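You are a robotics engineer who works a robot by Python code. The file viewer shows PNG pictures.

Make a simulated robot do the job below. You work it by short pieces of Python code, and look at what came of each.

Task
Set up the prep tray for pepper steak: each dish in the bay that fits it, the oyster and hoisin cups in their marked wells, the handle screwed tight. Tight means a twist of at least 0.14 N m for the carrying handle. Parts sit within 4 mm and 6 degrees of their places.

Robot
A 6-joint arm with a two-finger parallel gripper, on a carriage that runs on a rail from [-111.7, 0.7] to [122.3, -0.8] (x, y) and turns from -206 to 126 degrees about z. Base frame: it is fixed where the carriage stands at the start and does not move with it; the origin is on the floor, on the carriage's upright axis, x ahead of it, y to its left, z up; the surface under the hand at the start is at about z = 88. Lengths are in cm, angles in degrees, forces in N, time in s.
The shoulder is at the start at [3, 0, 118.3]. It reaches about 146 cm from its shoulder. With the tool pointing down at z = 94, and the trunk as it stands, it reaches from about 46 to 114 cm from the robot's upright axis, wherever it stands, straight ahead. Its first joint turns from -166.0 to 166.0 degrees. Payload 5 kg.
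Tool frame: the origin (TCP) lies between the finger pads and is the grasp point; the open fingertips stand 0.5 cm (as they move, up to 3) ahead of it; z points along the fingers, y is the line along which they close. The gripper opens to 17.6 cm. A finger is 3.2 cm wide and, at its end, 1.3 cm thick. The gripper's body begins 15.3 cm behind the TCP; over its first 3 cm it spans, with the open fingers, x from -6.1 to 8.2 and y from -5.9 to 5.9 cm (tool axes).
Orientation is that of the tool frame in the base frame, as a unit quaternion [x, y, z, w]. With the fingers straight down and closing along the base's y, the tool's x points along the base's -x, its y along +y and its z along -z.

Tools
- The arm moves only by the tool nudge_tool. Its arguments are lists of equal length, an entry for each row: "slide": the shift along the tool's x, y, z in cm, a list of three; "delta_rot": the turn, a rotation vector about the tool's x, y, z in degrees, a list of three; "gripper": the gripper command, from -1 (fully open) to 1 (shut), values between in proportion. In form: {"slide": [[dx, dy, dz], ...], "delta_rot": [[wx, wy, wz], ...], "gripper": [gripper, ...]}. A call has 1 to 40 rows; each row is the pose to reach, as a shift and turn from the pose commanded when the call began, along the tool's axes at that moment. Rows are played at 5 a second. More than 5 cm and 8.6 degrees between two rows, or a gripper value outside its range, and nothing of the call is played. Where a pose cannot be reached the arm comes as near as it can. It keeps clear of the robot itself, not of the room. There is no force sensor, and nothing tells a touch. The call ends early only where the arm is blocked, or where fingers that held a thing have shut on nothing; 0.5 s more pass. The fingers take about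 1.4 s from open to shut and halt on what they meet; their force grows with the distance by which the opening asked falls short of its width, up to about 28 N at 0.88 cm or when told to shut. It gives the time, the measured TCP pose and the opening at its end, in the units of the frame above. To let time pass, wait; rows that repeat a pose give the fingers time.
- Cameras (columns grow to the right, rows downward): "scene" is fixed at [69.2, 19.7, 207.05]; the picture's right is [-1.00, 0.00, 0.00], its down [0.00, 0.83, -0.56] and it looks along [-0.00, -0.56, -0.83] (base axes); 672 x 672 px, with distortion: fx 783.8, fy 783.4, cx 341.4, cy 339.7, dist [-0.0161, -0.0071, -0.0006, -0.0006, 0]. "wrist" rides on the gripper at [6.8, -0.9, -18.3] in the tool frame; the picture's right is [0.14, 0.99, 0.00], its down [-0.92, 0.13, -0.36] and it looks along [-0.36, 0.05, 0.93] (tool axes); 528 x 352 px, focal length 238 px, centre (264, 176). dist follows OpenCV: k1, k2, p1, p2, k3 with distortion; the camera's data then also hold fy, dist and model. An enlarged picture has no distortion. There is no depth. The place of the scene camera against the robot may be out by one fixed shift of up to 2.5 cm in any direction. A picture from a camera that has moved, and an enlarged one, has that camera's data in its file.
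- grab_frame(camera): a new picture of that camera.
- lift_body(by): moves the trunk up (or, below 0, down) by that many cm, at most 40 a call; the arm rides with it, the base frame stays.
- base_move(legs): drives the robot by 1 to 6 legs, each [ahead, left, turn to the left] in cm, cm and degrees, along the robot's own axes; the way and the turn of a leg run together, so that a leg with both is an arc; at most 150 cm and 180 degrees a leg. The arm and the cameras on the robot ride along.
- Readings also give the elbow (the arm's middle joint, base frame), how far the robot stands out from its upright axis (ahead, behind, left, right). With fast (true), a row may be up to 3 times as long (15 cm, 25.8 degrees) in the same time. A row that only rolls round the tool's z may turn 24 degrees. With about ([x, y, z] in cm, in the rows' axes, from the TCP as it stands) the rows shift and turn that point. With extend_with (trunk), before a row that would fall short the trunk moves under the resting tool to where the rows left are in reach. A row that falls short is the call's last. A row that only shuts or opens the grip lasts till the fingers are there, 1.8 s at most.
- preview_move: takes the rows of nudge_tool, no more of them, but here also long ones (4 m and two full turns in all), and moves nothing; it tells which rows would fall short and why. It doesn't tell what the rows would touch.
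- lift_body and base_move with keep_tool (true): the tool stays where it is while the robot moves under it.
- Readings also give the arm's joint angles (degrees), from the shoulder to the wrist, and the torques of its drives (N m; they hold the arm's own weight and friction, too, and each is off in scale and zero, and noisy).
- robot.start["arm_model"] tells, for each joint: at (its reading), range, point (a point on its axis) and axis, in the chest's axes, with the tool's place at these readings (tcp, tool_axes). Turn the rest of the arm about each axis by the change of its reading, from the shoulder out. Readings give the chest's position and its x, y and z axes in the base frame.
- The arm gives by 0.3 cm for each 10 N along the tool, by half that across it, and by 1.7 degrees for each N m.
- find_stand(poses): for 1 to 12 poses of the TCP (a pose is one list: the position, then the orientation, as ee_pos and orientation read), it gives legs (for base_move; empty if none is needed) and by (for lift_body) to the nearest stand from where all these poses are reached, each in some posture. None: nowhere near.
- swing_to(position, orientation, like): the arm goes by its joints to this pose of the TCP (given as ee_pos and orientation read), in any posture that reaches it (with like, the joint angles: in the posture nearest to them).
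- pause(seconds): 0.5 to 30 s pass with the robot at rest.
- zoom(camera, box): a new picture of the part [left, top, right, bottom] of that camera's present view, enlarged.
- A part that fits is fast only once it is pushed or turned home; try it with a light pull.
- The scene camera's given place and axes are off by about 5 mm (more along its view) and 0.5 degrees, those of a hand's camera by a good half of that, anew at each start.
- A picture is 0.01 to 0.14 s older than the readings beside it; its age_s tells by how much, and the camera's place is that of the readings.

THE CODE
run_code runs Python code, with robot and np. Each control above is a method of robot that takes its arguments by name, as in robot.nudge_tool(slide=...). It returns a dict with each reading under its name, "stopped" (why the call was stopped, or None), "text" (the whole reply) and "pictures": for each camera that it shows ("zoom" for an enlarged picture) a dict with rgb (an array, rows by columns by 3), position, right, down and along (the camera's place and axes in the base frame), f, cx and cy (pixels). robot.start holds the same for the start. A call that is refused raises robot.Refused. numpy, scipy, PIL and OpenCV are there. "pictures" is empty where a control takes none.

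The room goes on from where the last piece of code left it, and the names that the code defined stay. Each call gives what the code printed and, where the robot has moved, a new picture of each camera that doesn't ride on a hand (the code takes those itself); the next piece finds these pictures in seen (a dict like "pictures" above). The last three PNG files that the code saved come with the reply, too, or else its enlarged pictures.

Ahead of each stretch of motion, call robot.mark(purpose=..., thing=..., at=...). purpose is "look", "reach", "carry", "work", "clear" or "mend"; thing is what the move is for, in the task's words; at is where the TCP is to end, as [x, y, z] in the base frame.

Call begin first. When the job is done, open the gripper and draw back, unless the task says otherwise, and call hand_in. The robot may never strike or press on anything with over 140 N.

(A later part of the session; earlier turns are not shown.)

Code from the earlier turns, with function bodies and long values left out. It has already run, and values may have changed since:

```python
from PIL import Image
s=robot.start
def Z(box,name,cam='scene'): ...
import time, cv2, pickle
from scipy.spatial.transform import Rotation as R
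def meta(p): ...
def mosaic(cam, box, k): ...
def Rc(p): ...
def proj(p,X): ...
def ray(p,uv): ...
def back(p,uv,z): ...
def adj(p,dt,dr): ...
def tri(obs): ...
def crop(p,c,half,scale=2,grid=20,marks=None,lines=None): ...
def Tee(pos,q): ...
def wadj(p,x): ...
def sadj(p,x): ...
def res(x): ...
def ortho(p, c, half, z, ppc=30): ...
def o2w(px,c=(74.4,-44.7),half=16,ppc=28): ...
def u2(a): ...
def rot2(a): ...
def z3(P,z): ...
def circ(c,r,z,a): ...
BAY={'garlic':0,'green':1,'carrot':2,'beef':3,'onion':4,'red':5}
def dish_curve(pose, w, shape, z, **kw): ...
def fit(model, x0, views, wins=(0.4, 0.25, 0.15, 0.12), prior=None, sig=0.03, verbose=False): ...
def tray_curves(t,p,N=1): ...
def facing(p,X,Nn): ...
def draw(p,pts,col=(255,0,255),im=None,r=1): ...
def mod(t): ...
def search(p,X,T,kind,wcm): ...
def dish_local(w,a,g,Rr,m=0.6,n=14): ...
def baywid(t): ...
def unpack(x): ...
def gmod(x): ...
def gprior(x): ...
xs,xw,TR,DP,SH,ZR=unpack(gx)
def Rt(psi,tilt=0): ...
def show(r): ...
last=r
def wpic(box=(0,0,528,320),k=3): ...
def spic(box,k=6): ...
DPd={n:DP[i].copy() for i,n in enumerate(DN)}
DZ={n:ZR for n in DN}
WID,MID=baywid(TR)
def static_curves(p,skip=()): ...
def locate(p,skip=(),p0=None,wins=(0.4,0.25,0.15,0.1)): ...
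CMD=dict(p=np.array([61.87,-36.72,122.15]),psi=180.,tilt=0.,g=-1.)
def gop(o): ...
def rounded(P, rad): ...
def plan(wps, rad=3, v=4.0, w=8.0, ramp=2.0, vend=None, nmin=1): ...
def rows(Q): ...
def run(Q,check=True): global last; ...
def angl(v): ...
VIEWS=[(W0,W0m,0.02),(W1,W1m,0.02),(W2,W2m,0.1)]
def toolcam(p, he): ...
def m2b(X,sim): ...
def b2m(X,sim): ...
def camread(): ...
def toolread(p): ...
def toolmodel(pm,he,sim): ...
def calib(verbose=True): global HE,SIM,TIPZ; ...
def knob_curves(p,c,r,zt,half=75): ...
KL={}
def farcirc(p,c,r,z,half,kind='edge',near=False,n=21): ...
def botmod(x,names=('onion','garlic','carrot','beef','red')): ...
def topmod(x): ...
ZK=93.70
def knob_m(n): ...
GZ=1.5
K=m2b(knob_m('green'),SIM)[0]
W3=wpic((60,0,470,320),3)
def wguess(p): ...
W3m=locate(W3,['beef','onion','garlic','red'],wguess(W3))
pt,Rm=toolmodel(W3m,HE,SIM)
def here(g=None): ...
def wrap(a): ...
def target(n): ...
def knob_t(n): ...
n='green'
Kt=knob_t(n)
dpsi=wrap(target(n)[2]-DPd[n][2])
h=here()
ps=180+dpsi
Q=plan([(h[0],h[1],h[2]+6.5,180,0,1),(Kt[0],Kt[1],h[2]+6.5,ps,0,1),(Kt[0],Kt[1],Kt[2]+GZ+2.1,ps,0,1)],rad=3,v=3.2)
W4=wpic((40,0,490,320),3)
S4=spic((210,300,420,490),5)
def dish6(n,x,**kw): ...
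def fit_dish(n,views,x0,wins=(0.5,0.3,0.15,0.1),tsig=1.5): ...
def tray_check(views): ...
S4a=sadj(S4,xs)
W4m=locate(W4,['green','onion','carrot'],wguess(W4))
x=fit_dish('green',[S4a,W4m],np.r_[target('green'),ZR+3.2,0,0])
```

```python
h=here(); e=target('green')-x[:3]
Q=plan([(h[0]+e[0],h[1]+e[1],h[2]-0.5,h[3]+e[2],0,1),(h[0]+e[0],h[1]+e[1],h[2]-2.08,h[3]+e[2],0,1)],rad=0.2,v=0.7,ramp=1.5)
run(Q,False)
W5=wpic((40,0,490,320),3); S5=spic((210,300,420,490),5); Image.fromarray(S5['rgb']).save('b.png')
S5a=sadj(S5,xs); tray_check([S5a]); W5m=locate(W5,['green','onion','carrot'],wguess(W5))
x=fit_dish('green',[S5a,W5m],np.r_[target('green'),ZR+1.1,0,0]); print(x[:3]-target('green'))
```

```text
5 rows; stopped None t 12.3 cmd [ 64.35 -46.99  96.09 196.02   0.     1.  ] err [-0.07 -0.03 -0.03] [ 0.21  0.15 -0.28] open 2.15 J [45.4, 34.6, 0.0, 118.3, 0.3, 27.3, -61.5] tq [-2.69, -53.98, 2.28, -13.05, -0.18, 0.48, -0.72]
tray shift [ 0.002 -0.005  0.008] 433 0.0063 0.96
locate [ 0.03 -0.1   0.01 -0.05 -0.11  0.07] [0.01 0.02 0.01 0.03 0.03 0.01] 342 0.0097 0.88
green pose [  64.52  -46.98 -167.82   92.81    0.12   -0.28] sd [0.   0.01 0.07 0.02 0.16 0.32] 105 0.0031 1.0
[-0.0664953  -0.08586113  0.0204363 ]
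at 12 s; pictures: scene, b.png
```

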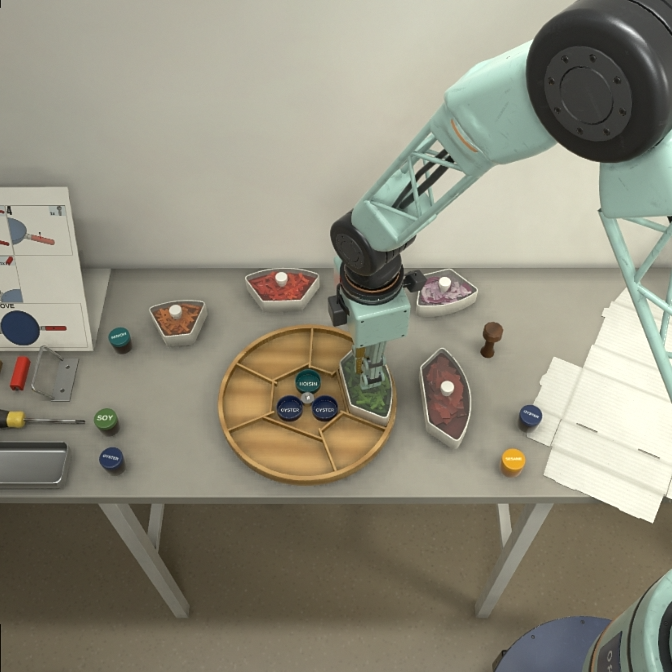

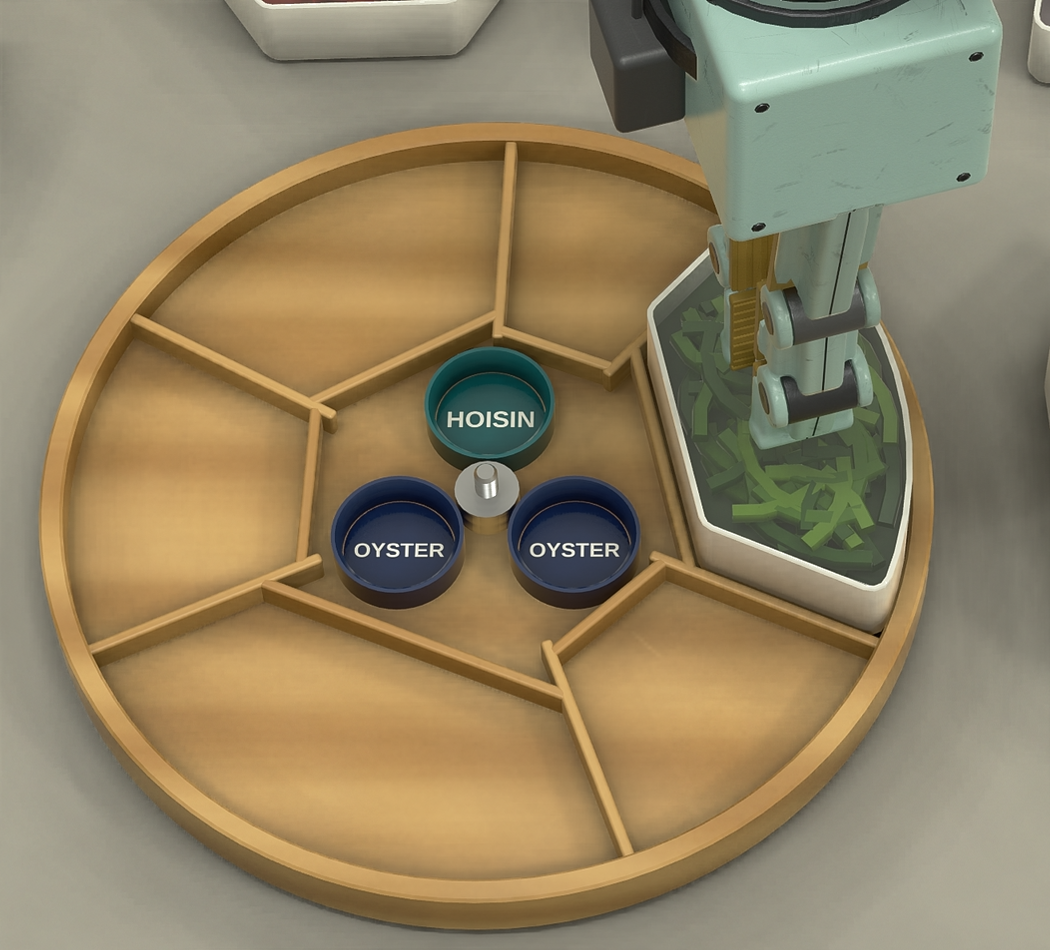

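```python
DPd['green']=x[:3].copy(); DZ['green']=92.82; VIEWS.append((W5,W5m,0.03)); calib(False)
def tcp_for(K,psi,tilt,gz=GZ):
    # the knob head's middle (0.5 below its top) lies on the tool axis
    return K-[0,0,0.5]-Rt(psi,tilt).apply([0,0,gz+0.5])
NAME={'green':'green pepper dish','beef':'beef dish','carrot':'carrot dish','red':'red pepper dish','garlic':'garlic dish','onion':'onion dish'}
def letgo(thing,o=4.4):
    robot.mark(purpose='clear',thing=thing,at=CMD['p'].tolist()); run(np.array([here(gop(o))]),False)
def sbox(c,half=60):
    u=proj(sadj(s['pictures']['scene'],xs),c)[0]; l=int(np.clip(u[0]-half,0,672-2*half)); t=int(np.clip(u[1]-half,0,672-2*half)); return (l,t,l+2*half,t+2*half)
def reach(n,psi,tilt=0,zt=100.5):
    K=m2b(knob_m(n),SIM)[0]; G=tcp_for(K,psi,tilt); h=here()
    robot.mark(purpose='reach',thing=NAME[n],at=G.tolist())
    run(plan([(h[0],h[1],zt,h[3],h[4],h[5]),(G[0],G[1],zt,psi,tilt,h[5]),(G[0],G[1],G[2]+2.6,psi,tilt,h[5])],rad=2.7,v=4))
    return look_dish(n)
def look_dish(n):
    global Wc,Wcm,Sc
    Wc=wpic((40,0,490,320),3); Sc=sadj(spic(sbox(knob_m(n),66),5),xs)
    Wcm=locate(Wc,[],wguess(Wc))
    x=fit_dish(n,[Sc,Wcm],np.r_[DPd[n],DZ[n],0,0]); print('moved',(x[:4]-np.r_[DPd[n],DZ[n]]).round(2))
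    pt,Rm=toolmodel(Wcm,HE,SIM); off=knob_m(n)-[0,0,0.5]-(pt+Rm@[0,0,GZ+0.5]); print('knob - grasp point',off.round(2))
    Image.fromarray(draw(Wcm,dish6(n,x)[0])).resize((900,640),Image.LANCZOS).save('a.png'); return off
letgo(NAME['green'])
off=reach('beef',235)
xg=fit_dish('green',[Wcm,sadj(spic((300,330,420,450),5),xs)],np.r_[DPd['green'],92.8,0,0])
```

```text
he [-0.28 -0.1   0.08 -0.44  0.08  0.15] sim [ 0.12 -0.03 -0.26 -0.03 -0.03 -0.07  0.56] tip [0.5 3. ] cost 14.2
1 rows; stopped None t 13.1 cmd [ 64.35 -46.99  96.09 196.02   0.     0.5 ] err [-0.17  0.1  -0.08] [ 0.21  0.15 -0.15] open 4.44 J [45.3, 34.7, 0.0, 118.3, 0.2, 27.2, -61.5] tq [-3.18, -57.71, 0.48, -12.88, -0.17, 0.07, -0.58]
preview: every row is in reach
8 rows; stopped None t 15.1 cmd [ 50.98 -44.96  97.55 235.     0.     0.5 ] err [-0.08  0.05  0.09] [ 0.05 -0.1   0.03] open 4.44 J [53.8, 28.4, 0.0, 131.0, 0.2, 20.6, -109.0] tq [-3.4, -51.53, 1.06, -9.79, -0.11, 0.16, -0.67]
locate [ 0.02 -0.07 -0.08 -0.03 -0.02  0.01] [0.01 0.02 0.01 0.04 0.03 0.02] 336 0.0069 0.94
beef pose [  51.11  -44.95 -176.45   91.63    0.      0.2 ] sd [0.   0.01 0.05 0.01 0.11 0.38] 101 0.0019 1.0
moved [-0.   -0.    0.    0.01]
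knob - grasp point [ 0.05  0.09 -2.6 ]
green pose [  64.53  -46.98 -167.85   92.82    0.      0.13] sd [0.   0.01 0.06 0.01 0.08 0.15] 112 0.002 1.0
at 15 s; pictures: scene, a.png
```

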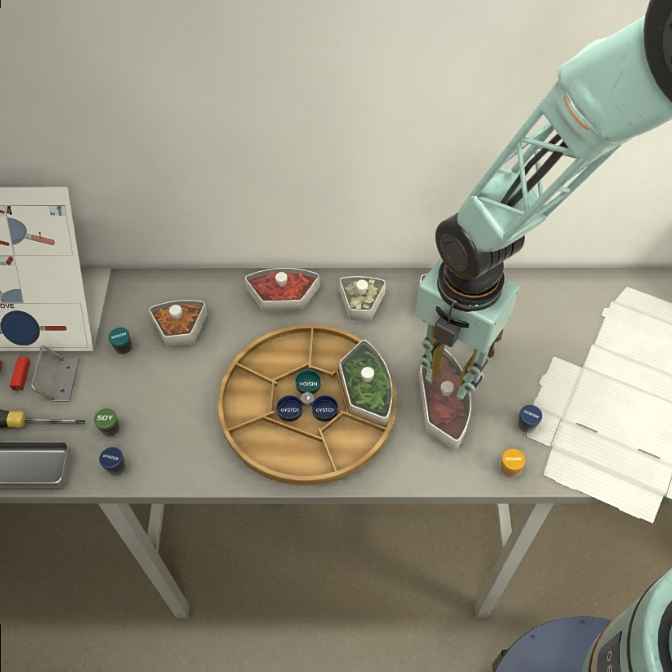

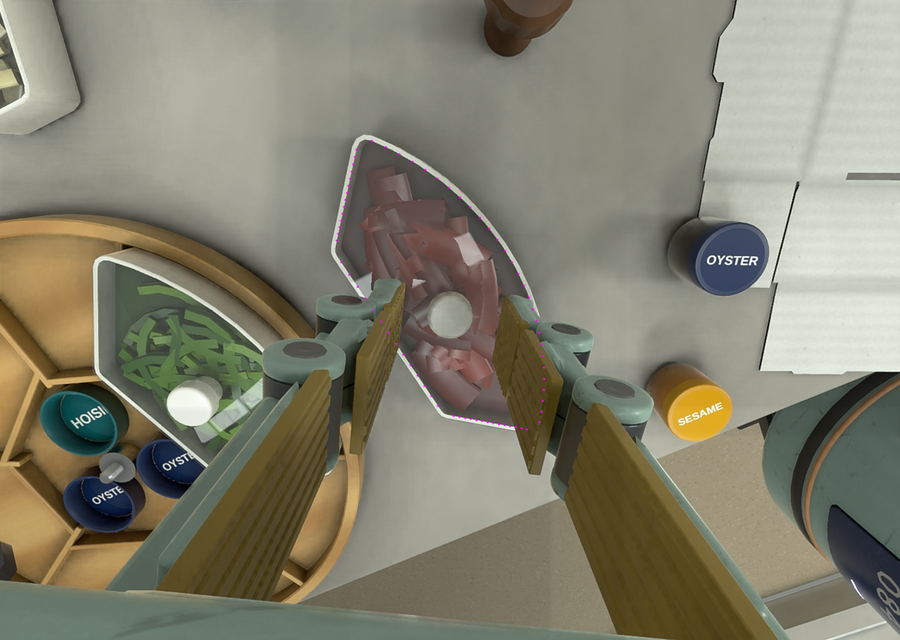

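```python
W6,W6m=Wc,Wcm; VIEWS.append((Wc,Wcm,0.03)); calib(False)
def knob_t(n):
    q=target(n); return m2b(np.r_[q[:2]+KL[n][0]*u2(q[2]),ZK+1.2],SIM)[0]
def grasp(off):
    h=here(); G=h.copy(); G[:3]+=off
    Q=plan([G],v=1.5,ramp=1.2); G[5]=1
    run(np.vstack([Q,G]),False)
def carry(n,via=None,lift=8.0):
    h=here(); Kt=knob_t(n); ps=h[3]+wrap(target(n)[2]-DPd[n][2]); G=tcp_for(Kt,ps,h[4])
    robot.mark(purpose='carry',thing=NAME[n],at=G.tolist())
    w=[(h[0],h[1],h[2]+lift,h[3],h[4],1)]+([] if via is None else [(v[0],v[1],h[2]+lift,h[3]+v[2]*(ps-h[3]),h[4],1) for v in via])+[(G[0],G[1],h[2]+lift,ps,h[4],1),(G[0],G[1],G[2]+1.9,ps,h[4],1)]
    run(plan(w,rad=2.7,v=3.2))
    return look_held(n,1.9)
def look_held(n,dz):
    global Wc,Wcm,Sc
    Wc=wpic((40,0,490,320),3); Sc=sadj(spic((210,290,420,490),5),xs); tray_check([Sc])
    Wcm=locate(Wc,[n],wguess(Wc))
    x=fit_dish(n,[Sc,Wcm],np.r_[target(n),92.82+dz,0,0]); print('off target',(x[:4]-np.r_[target(n),92.82]).round(2))
    a=cv2.resize(draw(Wcm,dish6(n,x)[0]),(900,640),interpolation=cv2.INTER_AREA); b=cv2.resize(draw(Sc,dish6(n,x)[0]),(672,640),interpolation=cv2.INTER_AREA)
    Image.fromarray(np.hstack([a,b])).save('a.png'); return x
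grasp(off); assert 1.8<last['opening']<2.4
x=carry('beef')
```

```text
he [-0.28 -0.1   0.07 -0.45  0.09  0.18] sim [ 0.11 -0.01 -0.24 -0.03 -0.01 -0.09  0.55] tip [0.5  3.01] cost 16.6
4 rows; stopped None t 16.7 cmd [ 51.02 -44.87  94.95 235.     0.     1.  ] err [-0.04 -0.08  0.09] [ 0.05  0.15 -0.23] open 2.14 J [53.5, 30.8, 0.0, 131.7, -0.4, 17.5, -108.0] tq [-2.86, -49.8, 0.88, -8.54, -0.48, 0.14, -0.47]
preview: every row is in reach
20 rows; stopped None t 21.1 cmd [ 78.44 -35.43  98.07 118.62   0.     1.  ] err [ 0.02 -0.03 -0.04] [-0.02 -0.26 -0.37] open 2.14 J [30.3, 35.1, 0.0, 112.9, 0.2, 31.7, 31.2] tq [-3.61, -62.73, 0.77, -14.74, -0.33, -0.16, -0.6]
tray shift [ 0.005 -0.008 -0.014] 285 0.0098 0.88
locate [-0.05  0.02  0.   -0.05 -0.09  0.04] [0.02 0.01 0.01 0.03 0.03 0.02] 387 0.0082 0.89
beef pose [  78.22  -35.58 -292.97   94.7    -0.24   -0.31] sd [0.01 0.01 0.09 0.02 0.2  0.23] 99 0.0012 0.99
off target [-0.03 -0.01 -0.13  1.88]
at 21 s; pictures: scene, a.png
```

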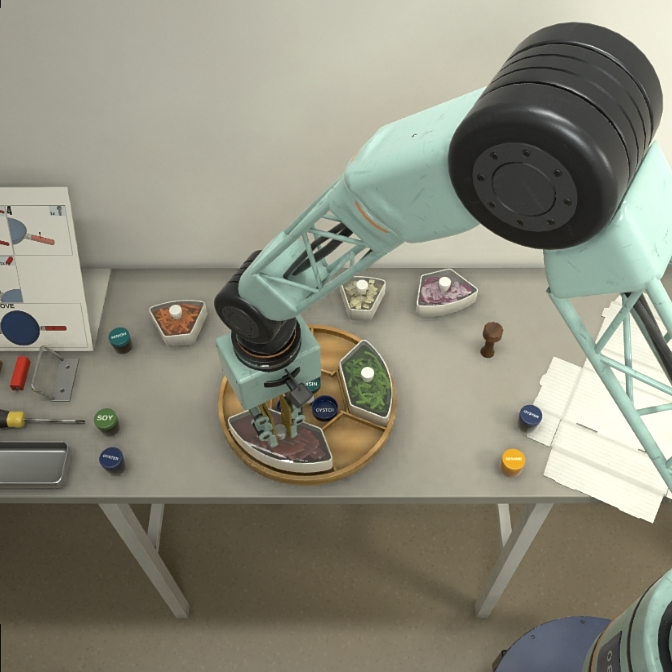

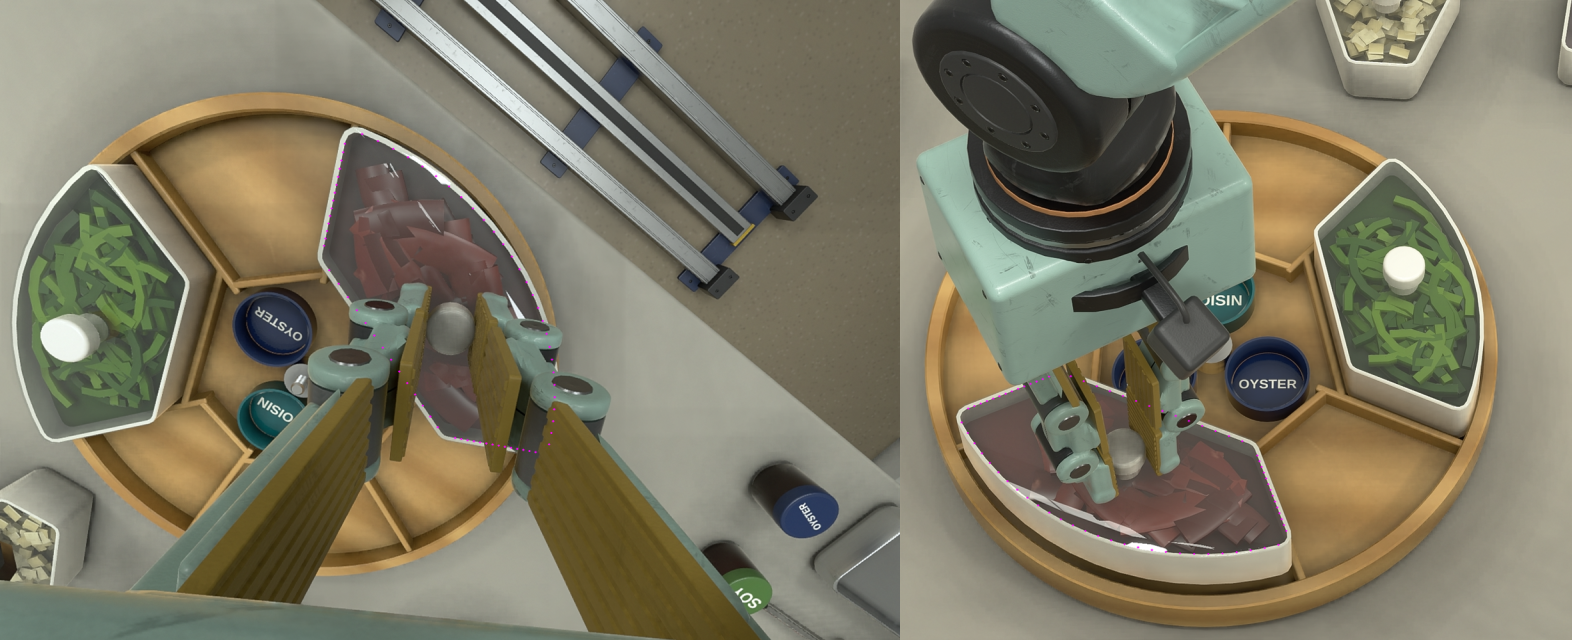

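```python
def setdown(n,x):
    VIEWS.append((Wc,Wcm,0.03))
    h=here(); e=target(n)-x[:3]; dz=x[3]-92.82+0.06
    run(plan([(h[0]+e[0],h[1]+e[1],h[2]-0.4,h[3]+e[2],h[4],1),(h[0]+e[0],h[1]+e[1],h[2]-dz,h[3]+e[2],h[4],1)],rad=0.2,v=0.8,ramp=1.5),False)
    x=look_held(n,0)
    assert abs(x[3]-92.82)<0.12 and np.linalg.norm(x[:2]-target(n)[:2])<0.25
    DPd[n]=x[:3].copy(); DZ[n]=92.82; VIEWS.append((Wc,Wcm,0.03)); calib(False)
    for p,_,_ in VIEWS: p['cache'].clear()
setdown('beef',x); letgo(NAME['beef'])
off=reach('carrot',185)
```

```text
4 rows; stopped None t 22.0 cmd [ 78.46 -35.42  96.14 118.75   0.     1.  ] err [ 0.08 -0.02  0.05] [-0.12 -0.2  -0.24] open 2.14 J [30.2, 36.6, 0.0, 113.1, 0.0, 30.2, 31.3] tq [-3.39, -60.32, 2.12, -13.68, -0.28, 0.28, -0.28]
tray shift [ 0.003 -0.007 -0.002] 296 0.0101 0.85
locate [-0.11 -0.   -0.01 -0.04 -0.03 -0.03] [0.02 0.01 0.01 0.03 0.04 0.03] 354 0.0082 0.89
beef pose [  78.32  -35.62 -292.87   92.83   -0.04   -0.04] sd [0.01 0.01 0.09 0.02 0.21 0.23] 98 0.0055 0.99
off target [ 0.08 -0.05 -0.04  0.01]
he [-0.28 -0.12  0.08 -0.49  0.07  0.19] sim [ 0.12 -0.02 -0.26  0.01 -0.01 -0.11  0.58] tip [0.5 3. ] cost 18.7
1 rows; stopped None t 22.8 cmd [ 78.46 -35.42  96.14 118.75   0.     0.5 ] err [ 0.02 -0.02 -0.06] [-0.02 -0.26  0.17] open 4.36 J [30.2, 36.6, 0.0, 113.1, 0.0, 30.1, 30.8] tq [-2.92, -62.3, 0.56, -13.47, -0.23, 0.04, -0.74]
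preview: every row is in reach
12 rows; stopped None t 25.9 cmd [ 98.26 -61.21  97.56 185.     0.     0.5 ] err [-0.1  -0.01 -0.27] [0.   0.   0.04] open 4.36 J [37.2, 57.7, 0.0, 60.9, 0.0, 61.4, -42.4] tq [-3.42, -84.66, 1.59, -20.86, -0.23, -0.04, -0.61]
locate [-0.07 -0.02 -0.01  0.04 -0.08 -0.04] [0.08 0.12 0.04 0.27 0.17 0.05] 72 0.0037 0.89
carrot pose [ 97.96 -60.45 -82.76  91.62   0.06   0.02] sd [0.01 0.01 0.11 0.01 0.18 0.18] 85 0.0023 1.0
moved [ 0.   -0.   -0.02 -0.  ]
knob - grasp point [ 0.17  0.06 -2.36]
at 26 s; pictures: scene, a.png
```

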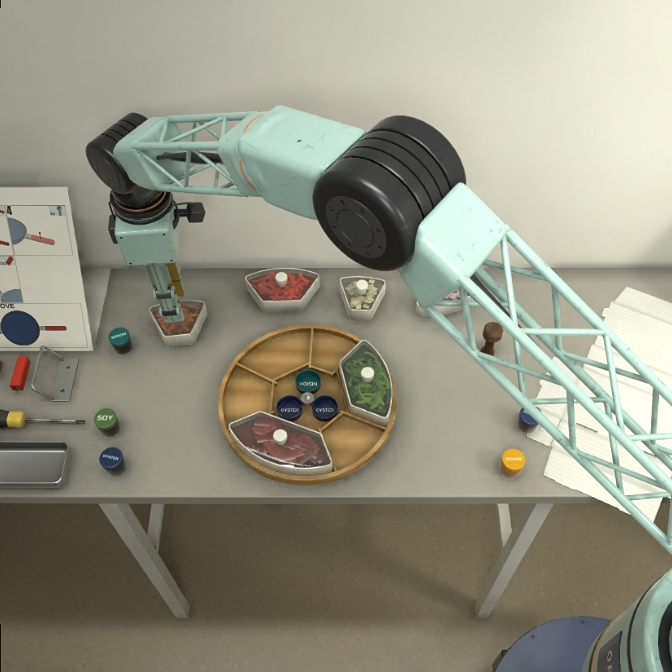

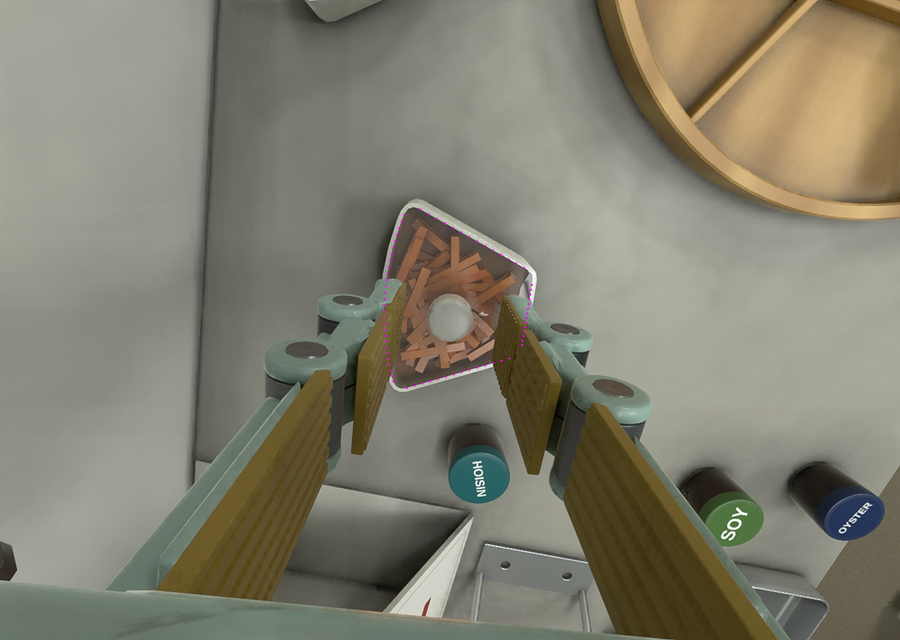

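```python
W7,W7m=Wc,Wcm; VIEWS.append((Wc,Wcm,0.25))
def carry(n,via=None,lift=8.0,hov=4.1):
    h=here(); Kt=knob_t(n); ps=h[3]+wrap(target(n)[2]-DPd[n][2]); G=tcp_for(Kt,ps,h[4])
    robot.mark(purpose='carry',thing=NAME[n],at=G.tolist())
    w=[(h[0],h[1],h[2]+lift,h[3],h[4],1)]+([] if via is None else [(v[0],v[1],h[2]+lift,h[3]+v[2]*(ps-h[3]),h[4],1) for v in via])+[(G[0],G[1],h[2]+lift,ps,h[4],1),(G[0],G[1],G[2]+hov,ps,h[4],1)]
    run(plan(w,rad=2.6,v=3.2))
    return look_held(n,hov)
grasp(np.r_[off[:2]*0.7,-2.5]); assert 1.8<last['opening']<2.4
x=carry('carrot')
```

```text
4 rows; stopped None t 27.4 cmd [ 98.38 -61.17  95.06 185.     0.     1.  ] err [ 0.02  0.05 -0.18] [0.11 0.   0.04] open 2.17 J [37.2, 59.1, 0.0, 60.9, 0.0, 60.1, -42.3] tq [-3.77, -86.27, 2.42, -20.06, -0.32, 0.18, -0.5]
preview: every row is in reach
23 rows; stopped None t 32.5 cmd [ 67.27 -36.95 100.26  40.4    0.     1.  ] err [ 0.05  0.07 -0.05] [ 0.28  0.23 -0.05] open 2.17 J [36.7, 29.1, 0.0, 122.8, 0.2, 28.5, 102.6] tq [-2.75, -52.66, 2.59, -13.39, -0.26, 0.23, -0.6]
tray shift [ 0.003 -0.003  0.02 ] 297 0.0091 0.86
locate [0.05 0.03 0.02 0.06 0.18 0.05] [0.02 0.01 0.01 0.02 0.04 0.02] 447 0.0089 0.92
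carrot pose [  67.7   -37.3  -227.38   96.91    0.51    0.42] sd [0.01 0.01 0.15 0.03 0.3  0.33] 78 0.007 0.97
off target [ 0.11  0.14 -0.04  4.09]
at 32 s; pictures: scene, a.png
```

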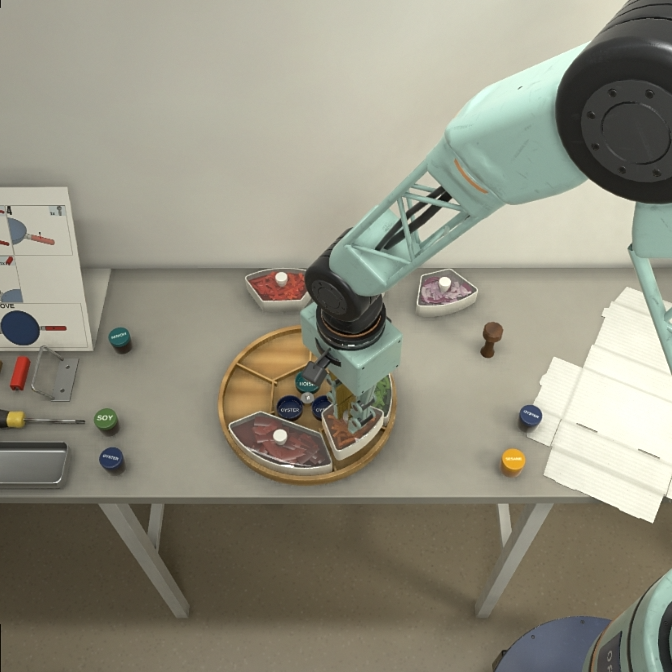

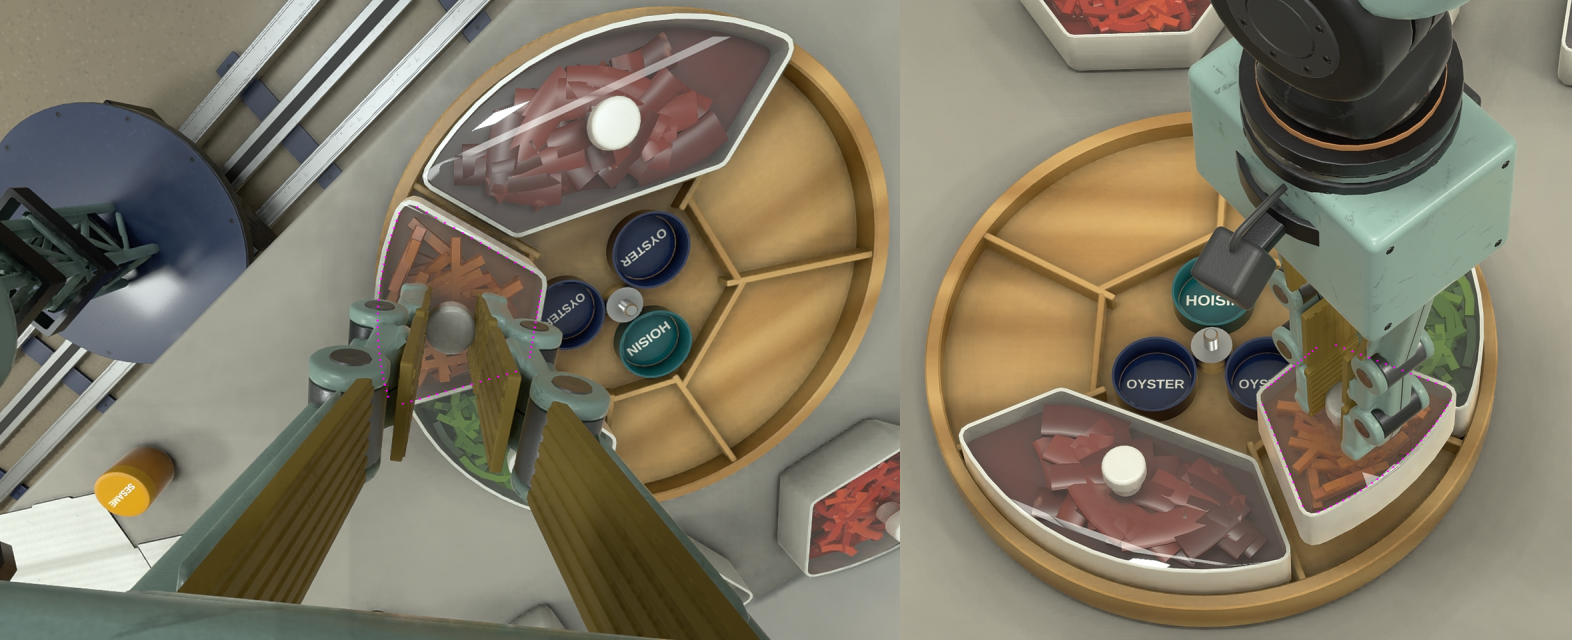

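```python
x[:2]=target('carrot')[:2]+0.85*(x[:2]-target('carrot')[:2])
setdown('carrot',x); letgo(NAME['carrot'])
off=reach('red',85,7)
```

```text
7 rows; stopped None t 34.1 cmd [ 67.17 -37.06  96.11  40.44   0.     1.  ] err [-0.06  0.09  0.02] [ 0.28  0.23 -0.09] open 2.17 J [36.9, 32.4, 0.0, 123.9, 0.3, 23.9, 102.3] tq [-3.73, -56.17, 0.52, -12.12, -0.21, 0.2, -0.49]
tray shift [ 0.002 -0.003  0.031] 303 0.0096 0.87
locate [ 0.13 -0.    0.03  0.08  0.07 -0.01] [0.02 0.01 0.01 0.02 0.04 0.02] 409 0.0091 0.9
carrot pose [  67.59  -37.5  -227.3    92.85    0.43    0.22] sd [0.01 0.01 0.14 0.03 0.28 0.33] 84 0.0048 0.98
off target [ 0.   -0.07  0.04  0.03]
he [-0.26 -0.11  0.08 -0.46  0.05  0.15] sim [ 0.11 -0.03 -0.26 -0.03 -0.03 -0.08  0.6 ] tip [0.5  3.01] cost 22.9
1 rows; stopped None t 34.9 cmd [ 67.17 -37.06  96.11  40.44   0.     0.5 ] err [-0.06  0.07  0.02] [-0.04  0.11 -0.09] open 4.43 J [36.9, 32.4, 0.0, 124.0, -0.3, 23.7, 102.9] tq [-3.58, -55.03, 0.5, -11.4, -0.22, -0.01, -0.69]
preview: every row is in reach
12 rows; stopped None t 37.8 cmd [ 79.61 -68.29  97.55  85.     7.     0.5 ] err [-0.11  0.25 -0.  ] [ 0.12  0.42 -0.06] open 4.43 J [45.8, 47.8, 0.0, 84.0, -7.8, 44.1, 54.6] tq [-1.53, -74.75, 1.23, -19.14, -0.43, 0.04, -0.63]
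locate [ 0.05 -0.05 -0.08  0.16  0.04 -0.04] [0.05 0.07 0.03 0.16 0.12 0.02] 146 0.0041 0.97
red pose [ 79.47 -67.95 -88.3   91.62   0.09   0.05] sd [0.01 0.01 0.13 0.02 0.21 0.19] 86 0.0016 1.0
moved [ 0.    0.   -0.07 -0.  ]
knob - grasp point [ 0.05 -0.15 -2.46]
at 38 s; pictures: scene, a.png
```

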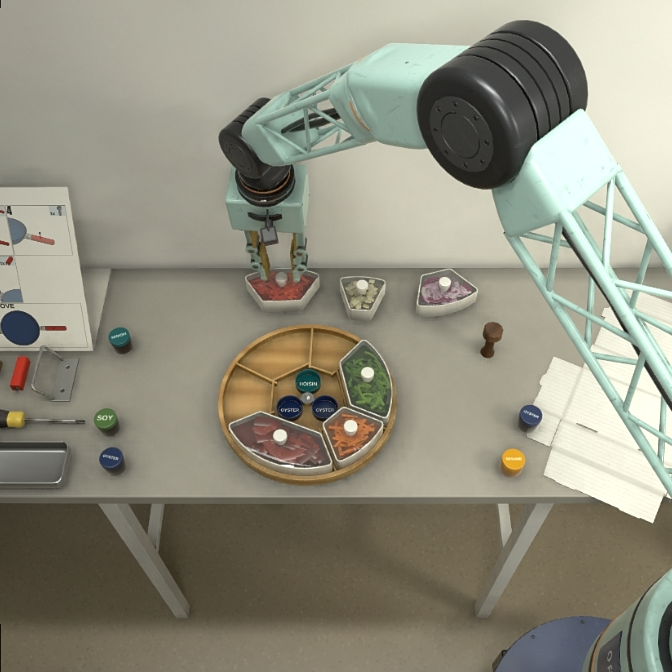

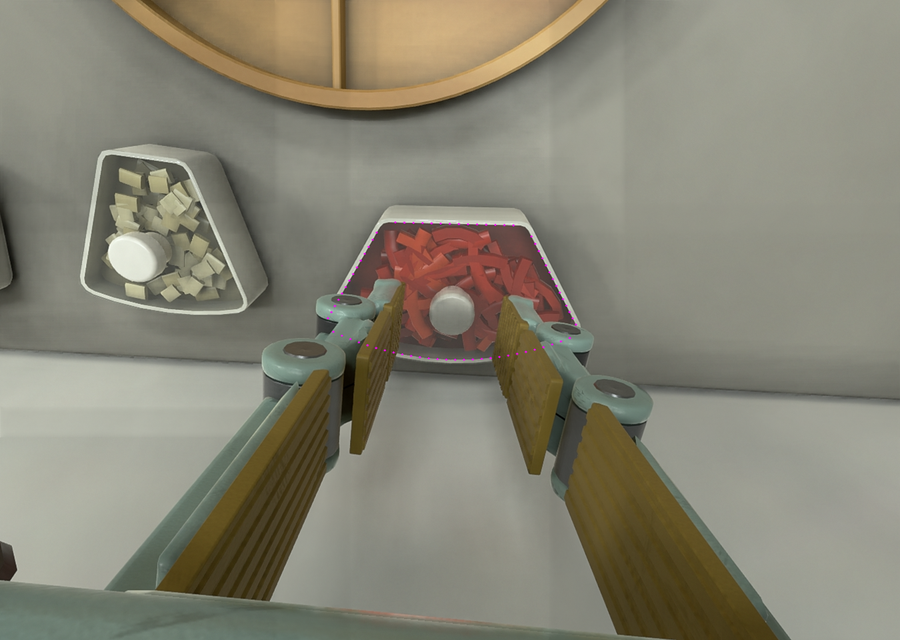

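```python
VIEWS.append((Wc,Wcm,0.15))
grasp(np.r_[off[:2]*0.6,-2.52]); assert 1.8<last['opening']<2.4
x=carry('red',lift=5.6,hov=1.9)
```

```text
4 rows; stopped None t 39.6 cmd [ 79.64 -68.38  95.03  85.     7.     1.  ] err [-0.03  0.04 -0.12] [-0.06  0.09 -0.2 ] open 2.15 J [45.9, 49.3, 0.0, 84.4, -8.0, 42.0, 54.9] tq [-2.09, -77.23, 1.15, -17.28, -0.43, -0.26, -0.51]
preview: every row is in reach
9 rows; stopped None t 41.8 cmd [ 79.47 -53.73  98.05 112.43   7.     1.  ] err [-0.13 -0.14 -0.02] [-0.07 -0.14 -0.38] open 2.15 J [39.8, 40.0, 0.0, 101.7, -6.1, 32.2, 33.0] tq [-3.58, -67.67, 0.94, -16.61, -0.29, -0.29, -0.68]
tray shift [ 0.003 -0.006  0.092] 353 0.0107 0.89
locate [ 0.1  -0.03 -0.04  0.08  0.16 -0.01] [0.03 0.02 0.01 0.04 0.06 0.01] 320 0.011 0.94
red pose [  79.1   -53.56 -421.09   94.63    0.1    -0.1 ] sd [0.01 0.01 0.12 0.02 0.2  0.19] 98 0.0043 1.0
off target [-0.14 -0.04 -0.29  1.81]
at 42 s; pictures: scene, a.png
```

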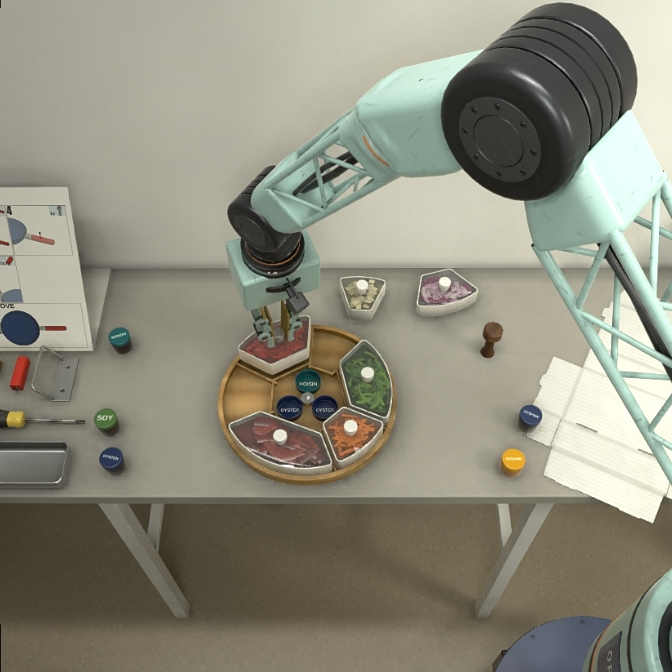

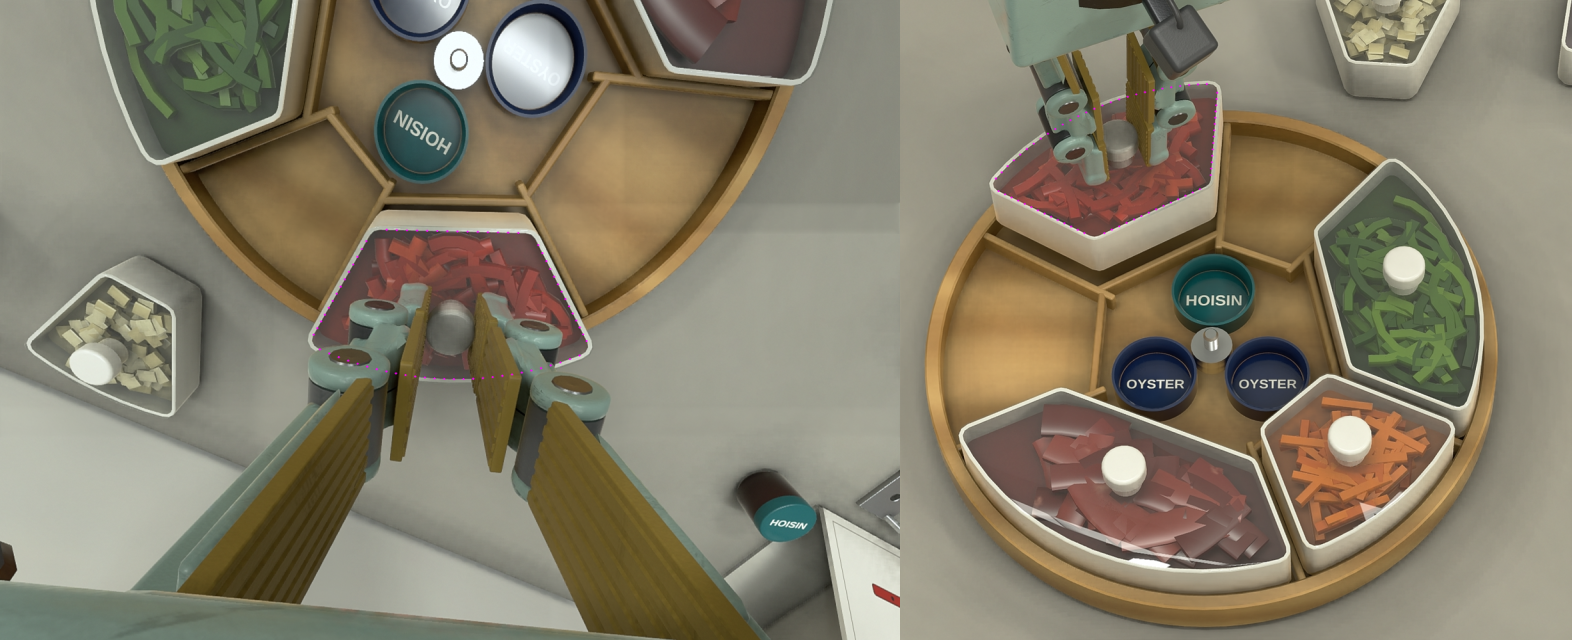

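```python
W8,W8m=Wc,Wcm
x[:3]=target('red')+0.6*(x[:3]-target('red'))
setdown('red',x); letgo(NAME['red'])
off=reach('garlic',108,6)
```

```text
4 rows; stopped None t 42.9 cmd [ 79.55 -53.7   96.19 112.6    7.     1.  ] err [ 0.01 -0.05 -0.08] [-0.12  0.05 -0.05] open 2.15 J [39.7, 41.2, 0.0, 102.0, -6.4, 30.6, 33.0] tq [-3.4, -67.53, 0.59, -16.66, -0.47, -0.17, -0.41]
tray shift [ 0.002 -0.003  0.132] 361 0.0121 0.86
locate [-0.06 -0.01 -0.04  0.1   0.01  0.02] [0.02 0.02 0.01 0.04 0.05 0.01] 335 0.0121 0.91
red pose [  79.25  -53.47 -420.65   92.81    0.02    0.1 ] sd [0.01 0.01 0.12 0.02 0.2  0.19] 98 0.0027 1.0
off target [ 0.01  0.04  0.16 -0.01]
he [-0.27 -0.1   0.07 -0.44  0.06  0.14] sim [ 0.11 -0.03 -0.25 -0.06 -0.04 -0.08  0.58] tip [0.49 3.  ] cost 29.8
1 rows; stopped None t 43.7 cmd [ 79.55 -53.7   96.19 112.6    7.     0.5 ] err [ 0.02 -0.04 -0.08] [-0.03 -0.01  0.12] open 4.37 J [39.7, 41.2, 0.0, 102.0, -6.4, 30.7, 33.0] tq [-4.33, -66.15, 1.55, -15.77, -0.25, -0.23, -0.69]
preview: every row is in reach
9 rows; stopped None t 46.0 cmd [ 64.72 -66.38  97.57 108.     6.     0.5 ] err [ 0.01  0.13 -0.12] [0.13 0.24 0.15] open 4.37 J [53.9, 40.2, 0.0, 102.0, -3.6, 32.4, 20.7] tq [-3.2, -66.33, 0.85, -16.01, -0.27, -0.4, -0.63]
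locate [-0.08 -0.01  0.02  0.07 -0.12 -0.03] [0.02 0.03 0.01 0.08 0.05 0.01] 267 0.0061 0.89
garlic pose [ 64.83 -65.79 -94.65  91.61   0.16  -0.06] sd [0.01 0.01 0.22 0.02 0.23 0.64] 66 0.0027 1.0
moved [ 0.    0.    0.13 -0.  ]
knob - grasp point [-0.01 -0.11 -2.52]
at 46 s; pictures: scene, a.png
```

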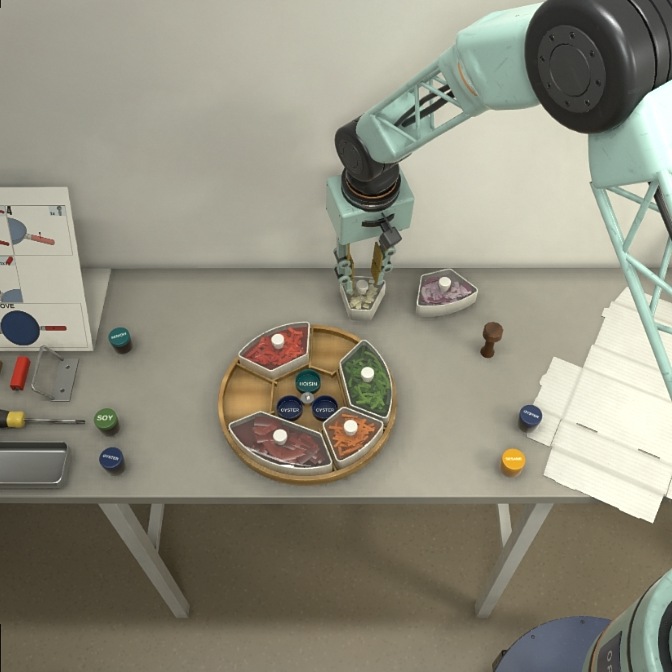

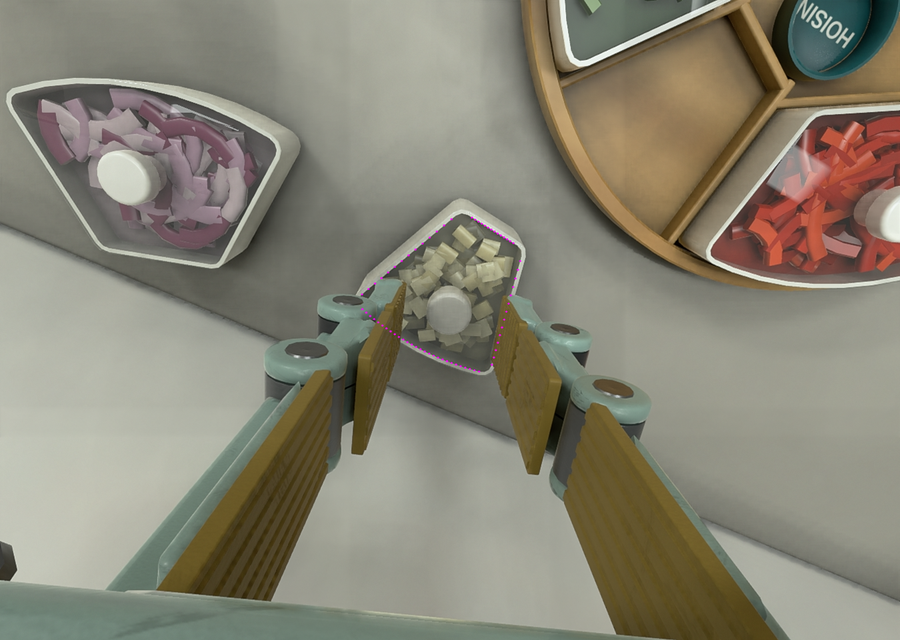

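```python
VIEWS.append((Wc,Wcm,0.07))
Sx=sadj(spic((210,290,420,490),5),xs); tray_check([Sx])
for n in ('green','beef','carrot','red'):
    y,inf=fit(lambda x:[(Sx,*dish_curve(x,WID[BAY[n]],SH,92.82),'wout')],DPd[n],None,wins=(0.2,0.1)); print(n,(y-DPd[n]).round(3),(y-target(n)).round(2)); DPd[n]=y
grasp(np.r_[off[:2]*0.6,-2.55]); assert 1.8<last['opening']<2.4
x=carry('garlic',lift=7.2,hov=4.1)
```

```text
tray shift [ 0.002 -0.002  0.101] 356 0.0097 0.86
green [ 0.007 -0.003 -0.035] [-0.06 -0.09 -0.01]
beef [-0.016  0.009  0.261] [ 0.07 -0.04  0.22]
carrot [-0.003 -0.044 -0.028] [ 0.   -0.11  0.02]
red [-0.005  0.009  0.048] [0.   0.05 0.2 ]
4 rows; stopped None t 47.6 cmd [ 64.71 -66.45  95.02 108.     6.     1.  ] err [0.14 0.04 0.23] [-0.03  0.22  0.15] open 2.16 J [53.9, 41.9, 0.0, 102.2, -3.9, 30.4, 21.2] tq [-4.08, -66.96, 0.91, -16.23, -0.25, -0.47, -0.66]
preview: every row is in reach
9 rows; stopped None t 49.9 cmd [ 70.47 -54.55 100.27  90.96   6.     1.  ] err [-0.08  0.21 -0.16] [ 0.   -0.26  0.19] open 2.16 J [44.1, 35.6, 0.0, 108.2, -7.7, 32.2, 51.2] tq [-2.61, -62.78, 2.08, -16.0, -0.18, -0.05, -0.63]
tray shift [0.001 0.    0.078] 349 0.0123 0.86
locate [ 0.06  0.03  0.03  0.07  0.04 -0.04] [0.02 0.02 0.01 0.05 0.03 0.01] 410 0.0078 0.9
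garlic pose [  70.65  -53.82 -111.8    96.65    0.06   -0.1 ] sd [0.01 0.01 0.31 0.02 0.21 0.53] 65 0.0028 1.0
off target [0.   0.26 0.02 3.83]
at 50 s; pictures: scene, a.png
```

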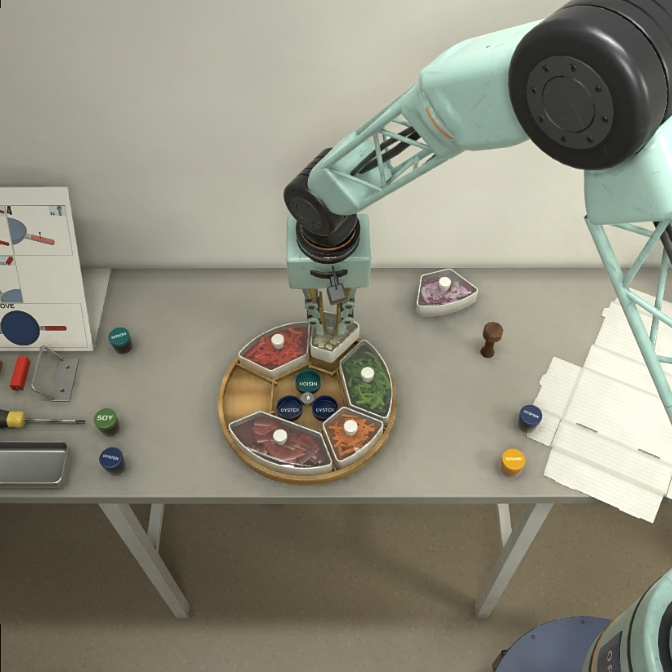

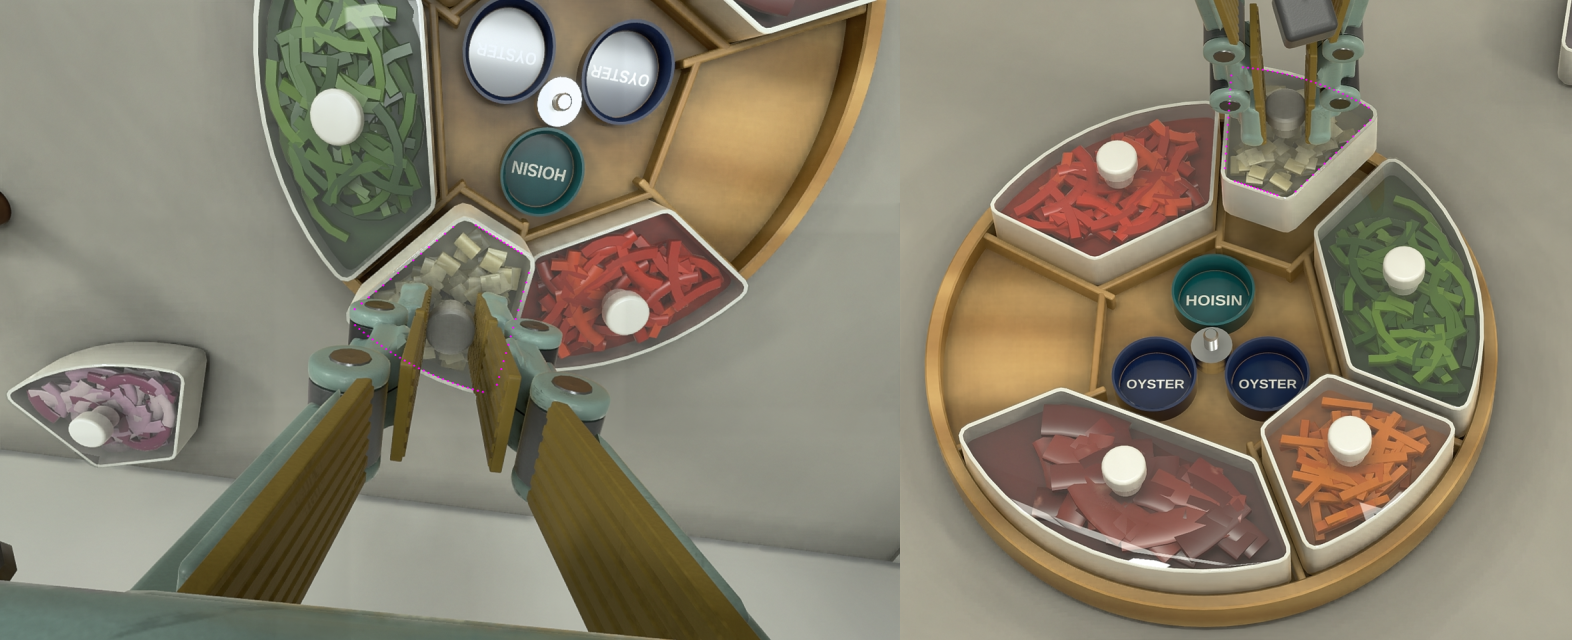

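```python
W9,W9m=Wc,Wcm
x[:3]=target('garlic')+0.7*(x[:3]-target('garlic'))
setdown('garlic',x); letgo(NAME['garlic'])
off=reach('onion',108,6)
```

```text
7 rows; stopped None t 51.6 cmd [ 70.47 -54.72  96.38  90.95   6.     1.  ] err [ 0.02  0.24 -0.15] [-0.16 -0.11  0.03] open 2.16 J [44.2, 38.3, 0.0, 108.8, -8.8, 28.8, 52.2] tq [-2.75, -63.26, 1.32, -14.27, -0.45, -0.25, -0.53]
tray shift [ 0.002 -0.002  0.125] 353 0.0112 0.85
locate [-0.05 -0.07  0.05  0.01 -0.01  0.08] [0.02 0.02 0.01 0.05 0.03 0.01] 347 0.0068 0.92
garlic pose [  70.63  -54.18 -111.68   92.84    0.01   -0.18] sd [0.01 0.01 0.33 0.02 0.21 0.56] 62 0.0027 1.0
off target [-0.02 -0.11  0.13  0.02]
he [-0.28 -0.1   0.08 -0.43  0.07  0.13] sim [ 0.1  -0.03 -0.26 -0.06 -0.03 -0.07  0.58] tip [0.5  2.99] cost 34.6
1 rows; stopped None t 52.4 cmd [ 70.47 -54.72  96.38  90.95   6.     0.5 ] err [ 0.05  0.24 -0.16] [0.   0.06 0.1 ] open 4.49 J [44.2, 38.4, 0.0, 108.8, -8.8, 28.9, 52.2] tq [-3.73, -64.64, 1.93, -15.83, -0.27, -0.25, -0.61]
preview: every row is in reach
10 rows; stopped None t 54.9 cmd [ 49.56 -66.97  97.55 108.     6.     0.5 ] err [ 0.13 -0.09 -0.1 ] [ 0.12 -0.19 -0.14] open 4.49 J [64.4, 36.1, 0.0, 111.9, -1.3, 26.2, 8.8] tq [-3.72, -60.56, 1.81, -14.16, -0.15, -0.45, -0.53]
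locate [-0.01 -0.01  0.01  0.03 -0.03  0.08] [0.05 0.06 0.03 0.13 0.12 0.03] 104 0.0041 0.98
onion pose [ 49.85 -67.55 106.65  91.63  -0.18  -0.05] sd [0.01 0.01 0.14 0.02 0.31 0.27] 88 0.0037 0.99
moved [ 0.   -0.   -0.01  0.01]
knob - grasp point [-0.1   0.09 -2.51]
at 55 s; pictures: scene, a.png
```

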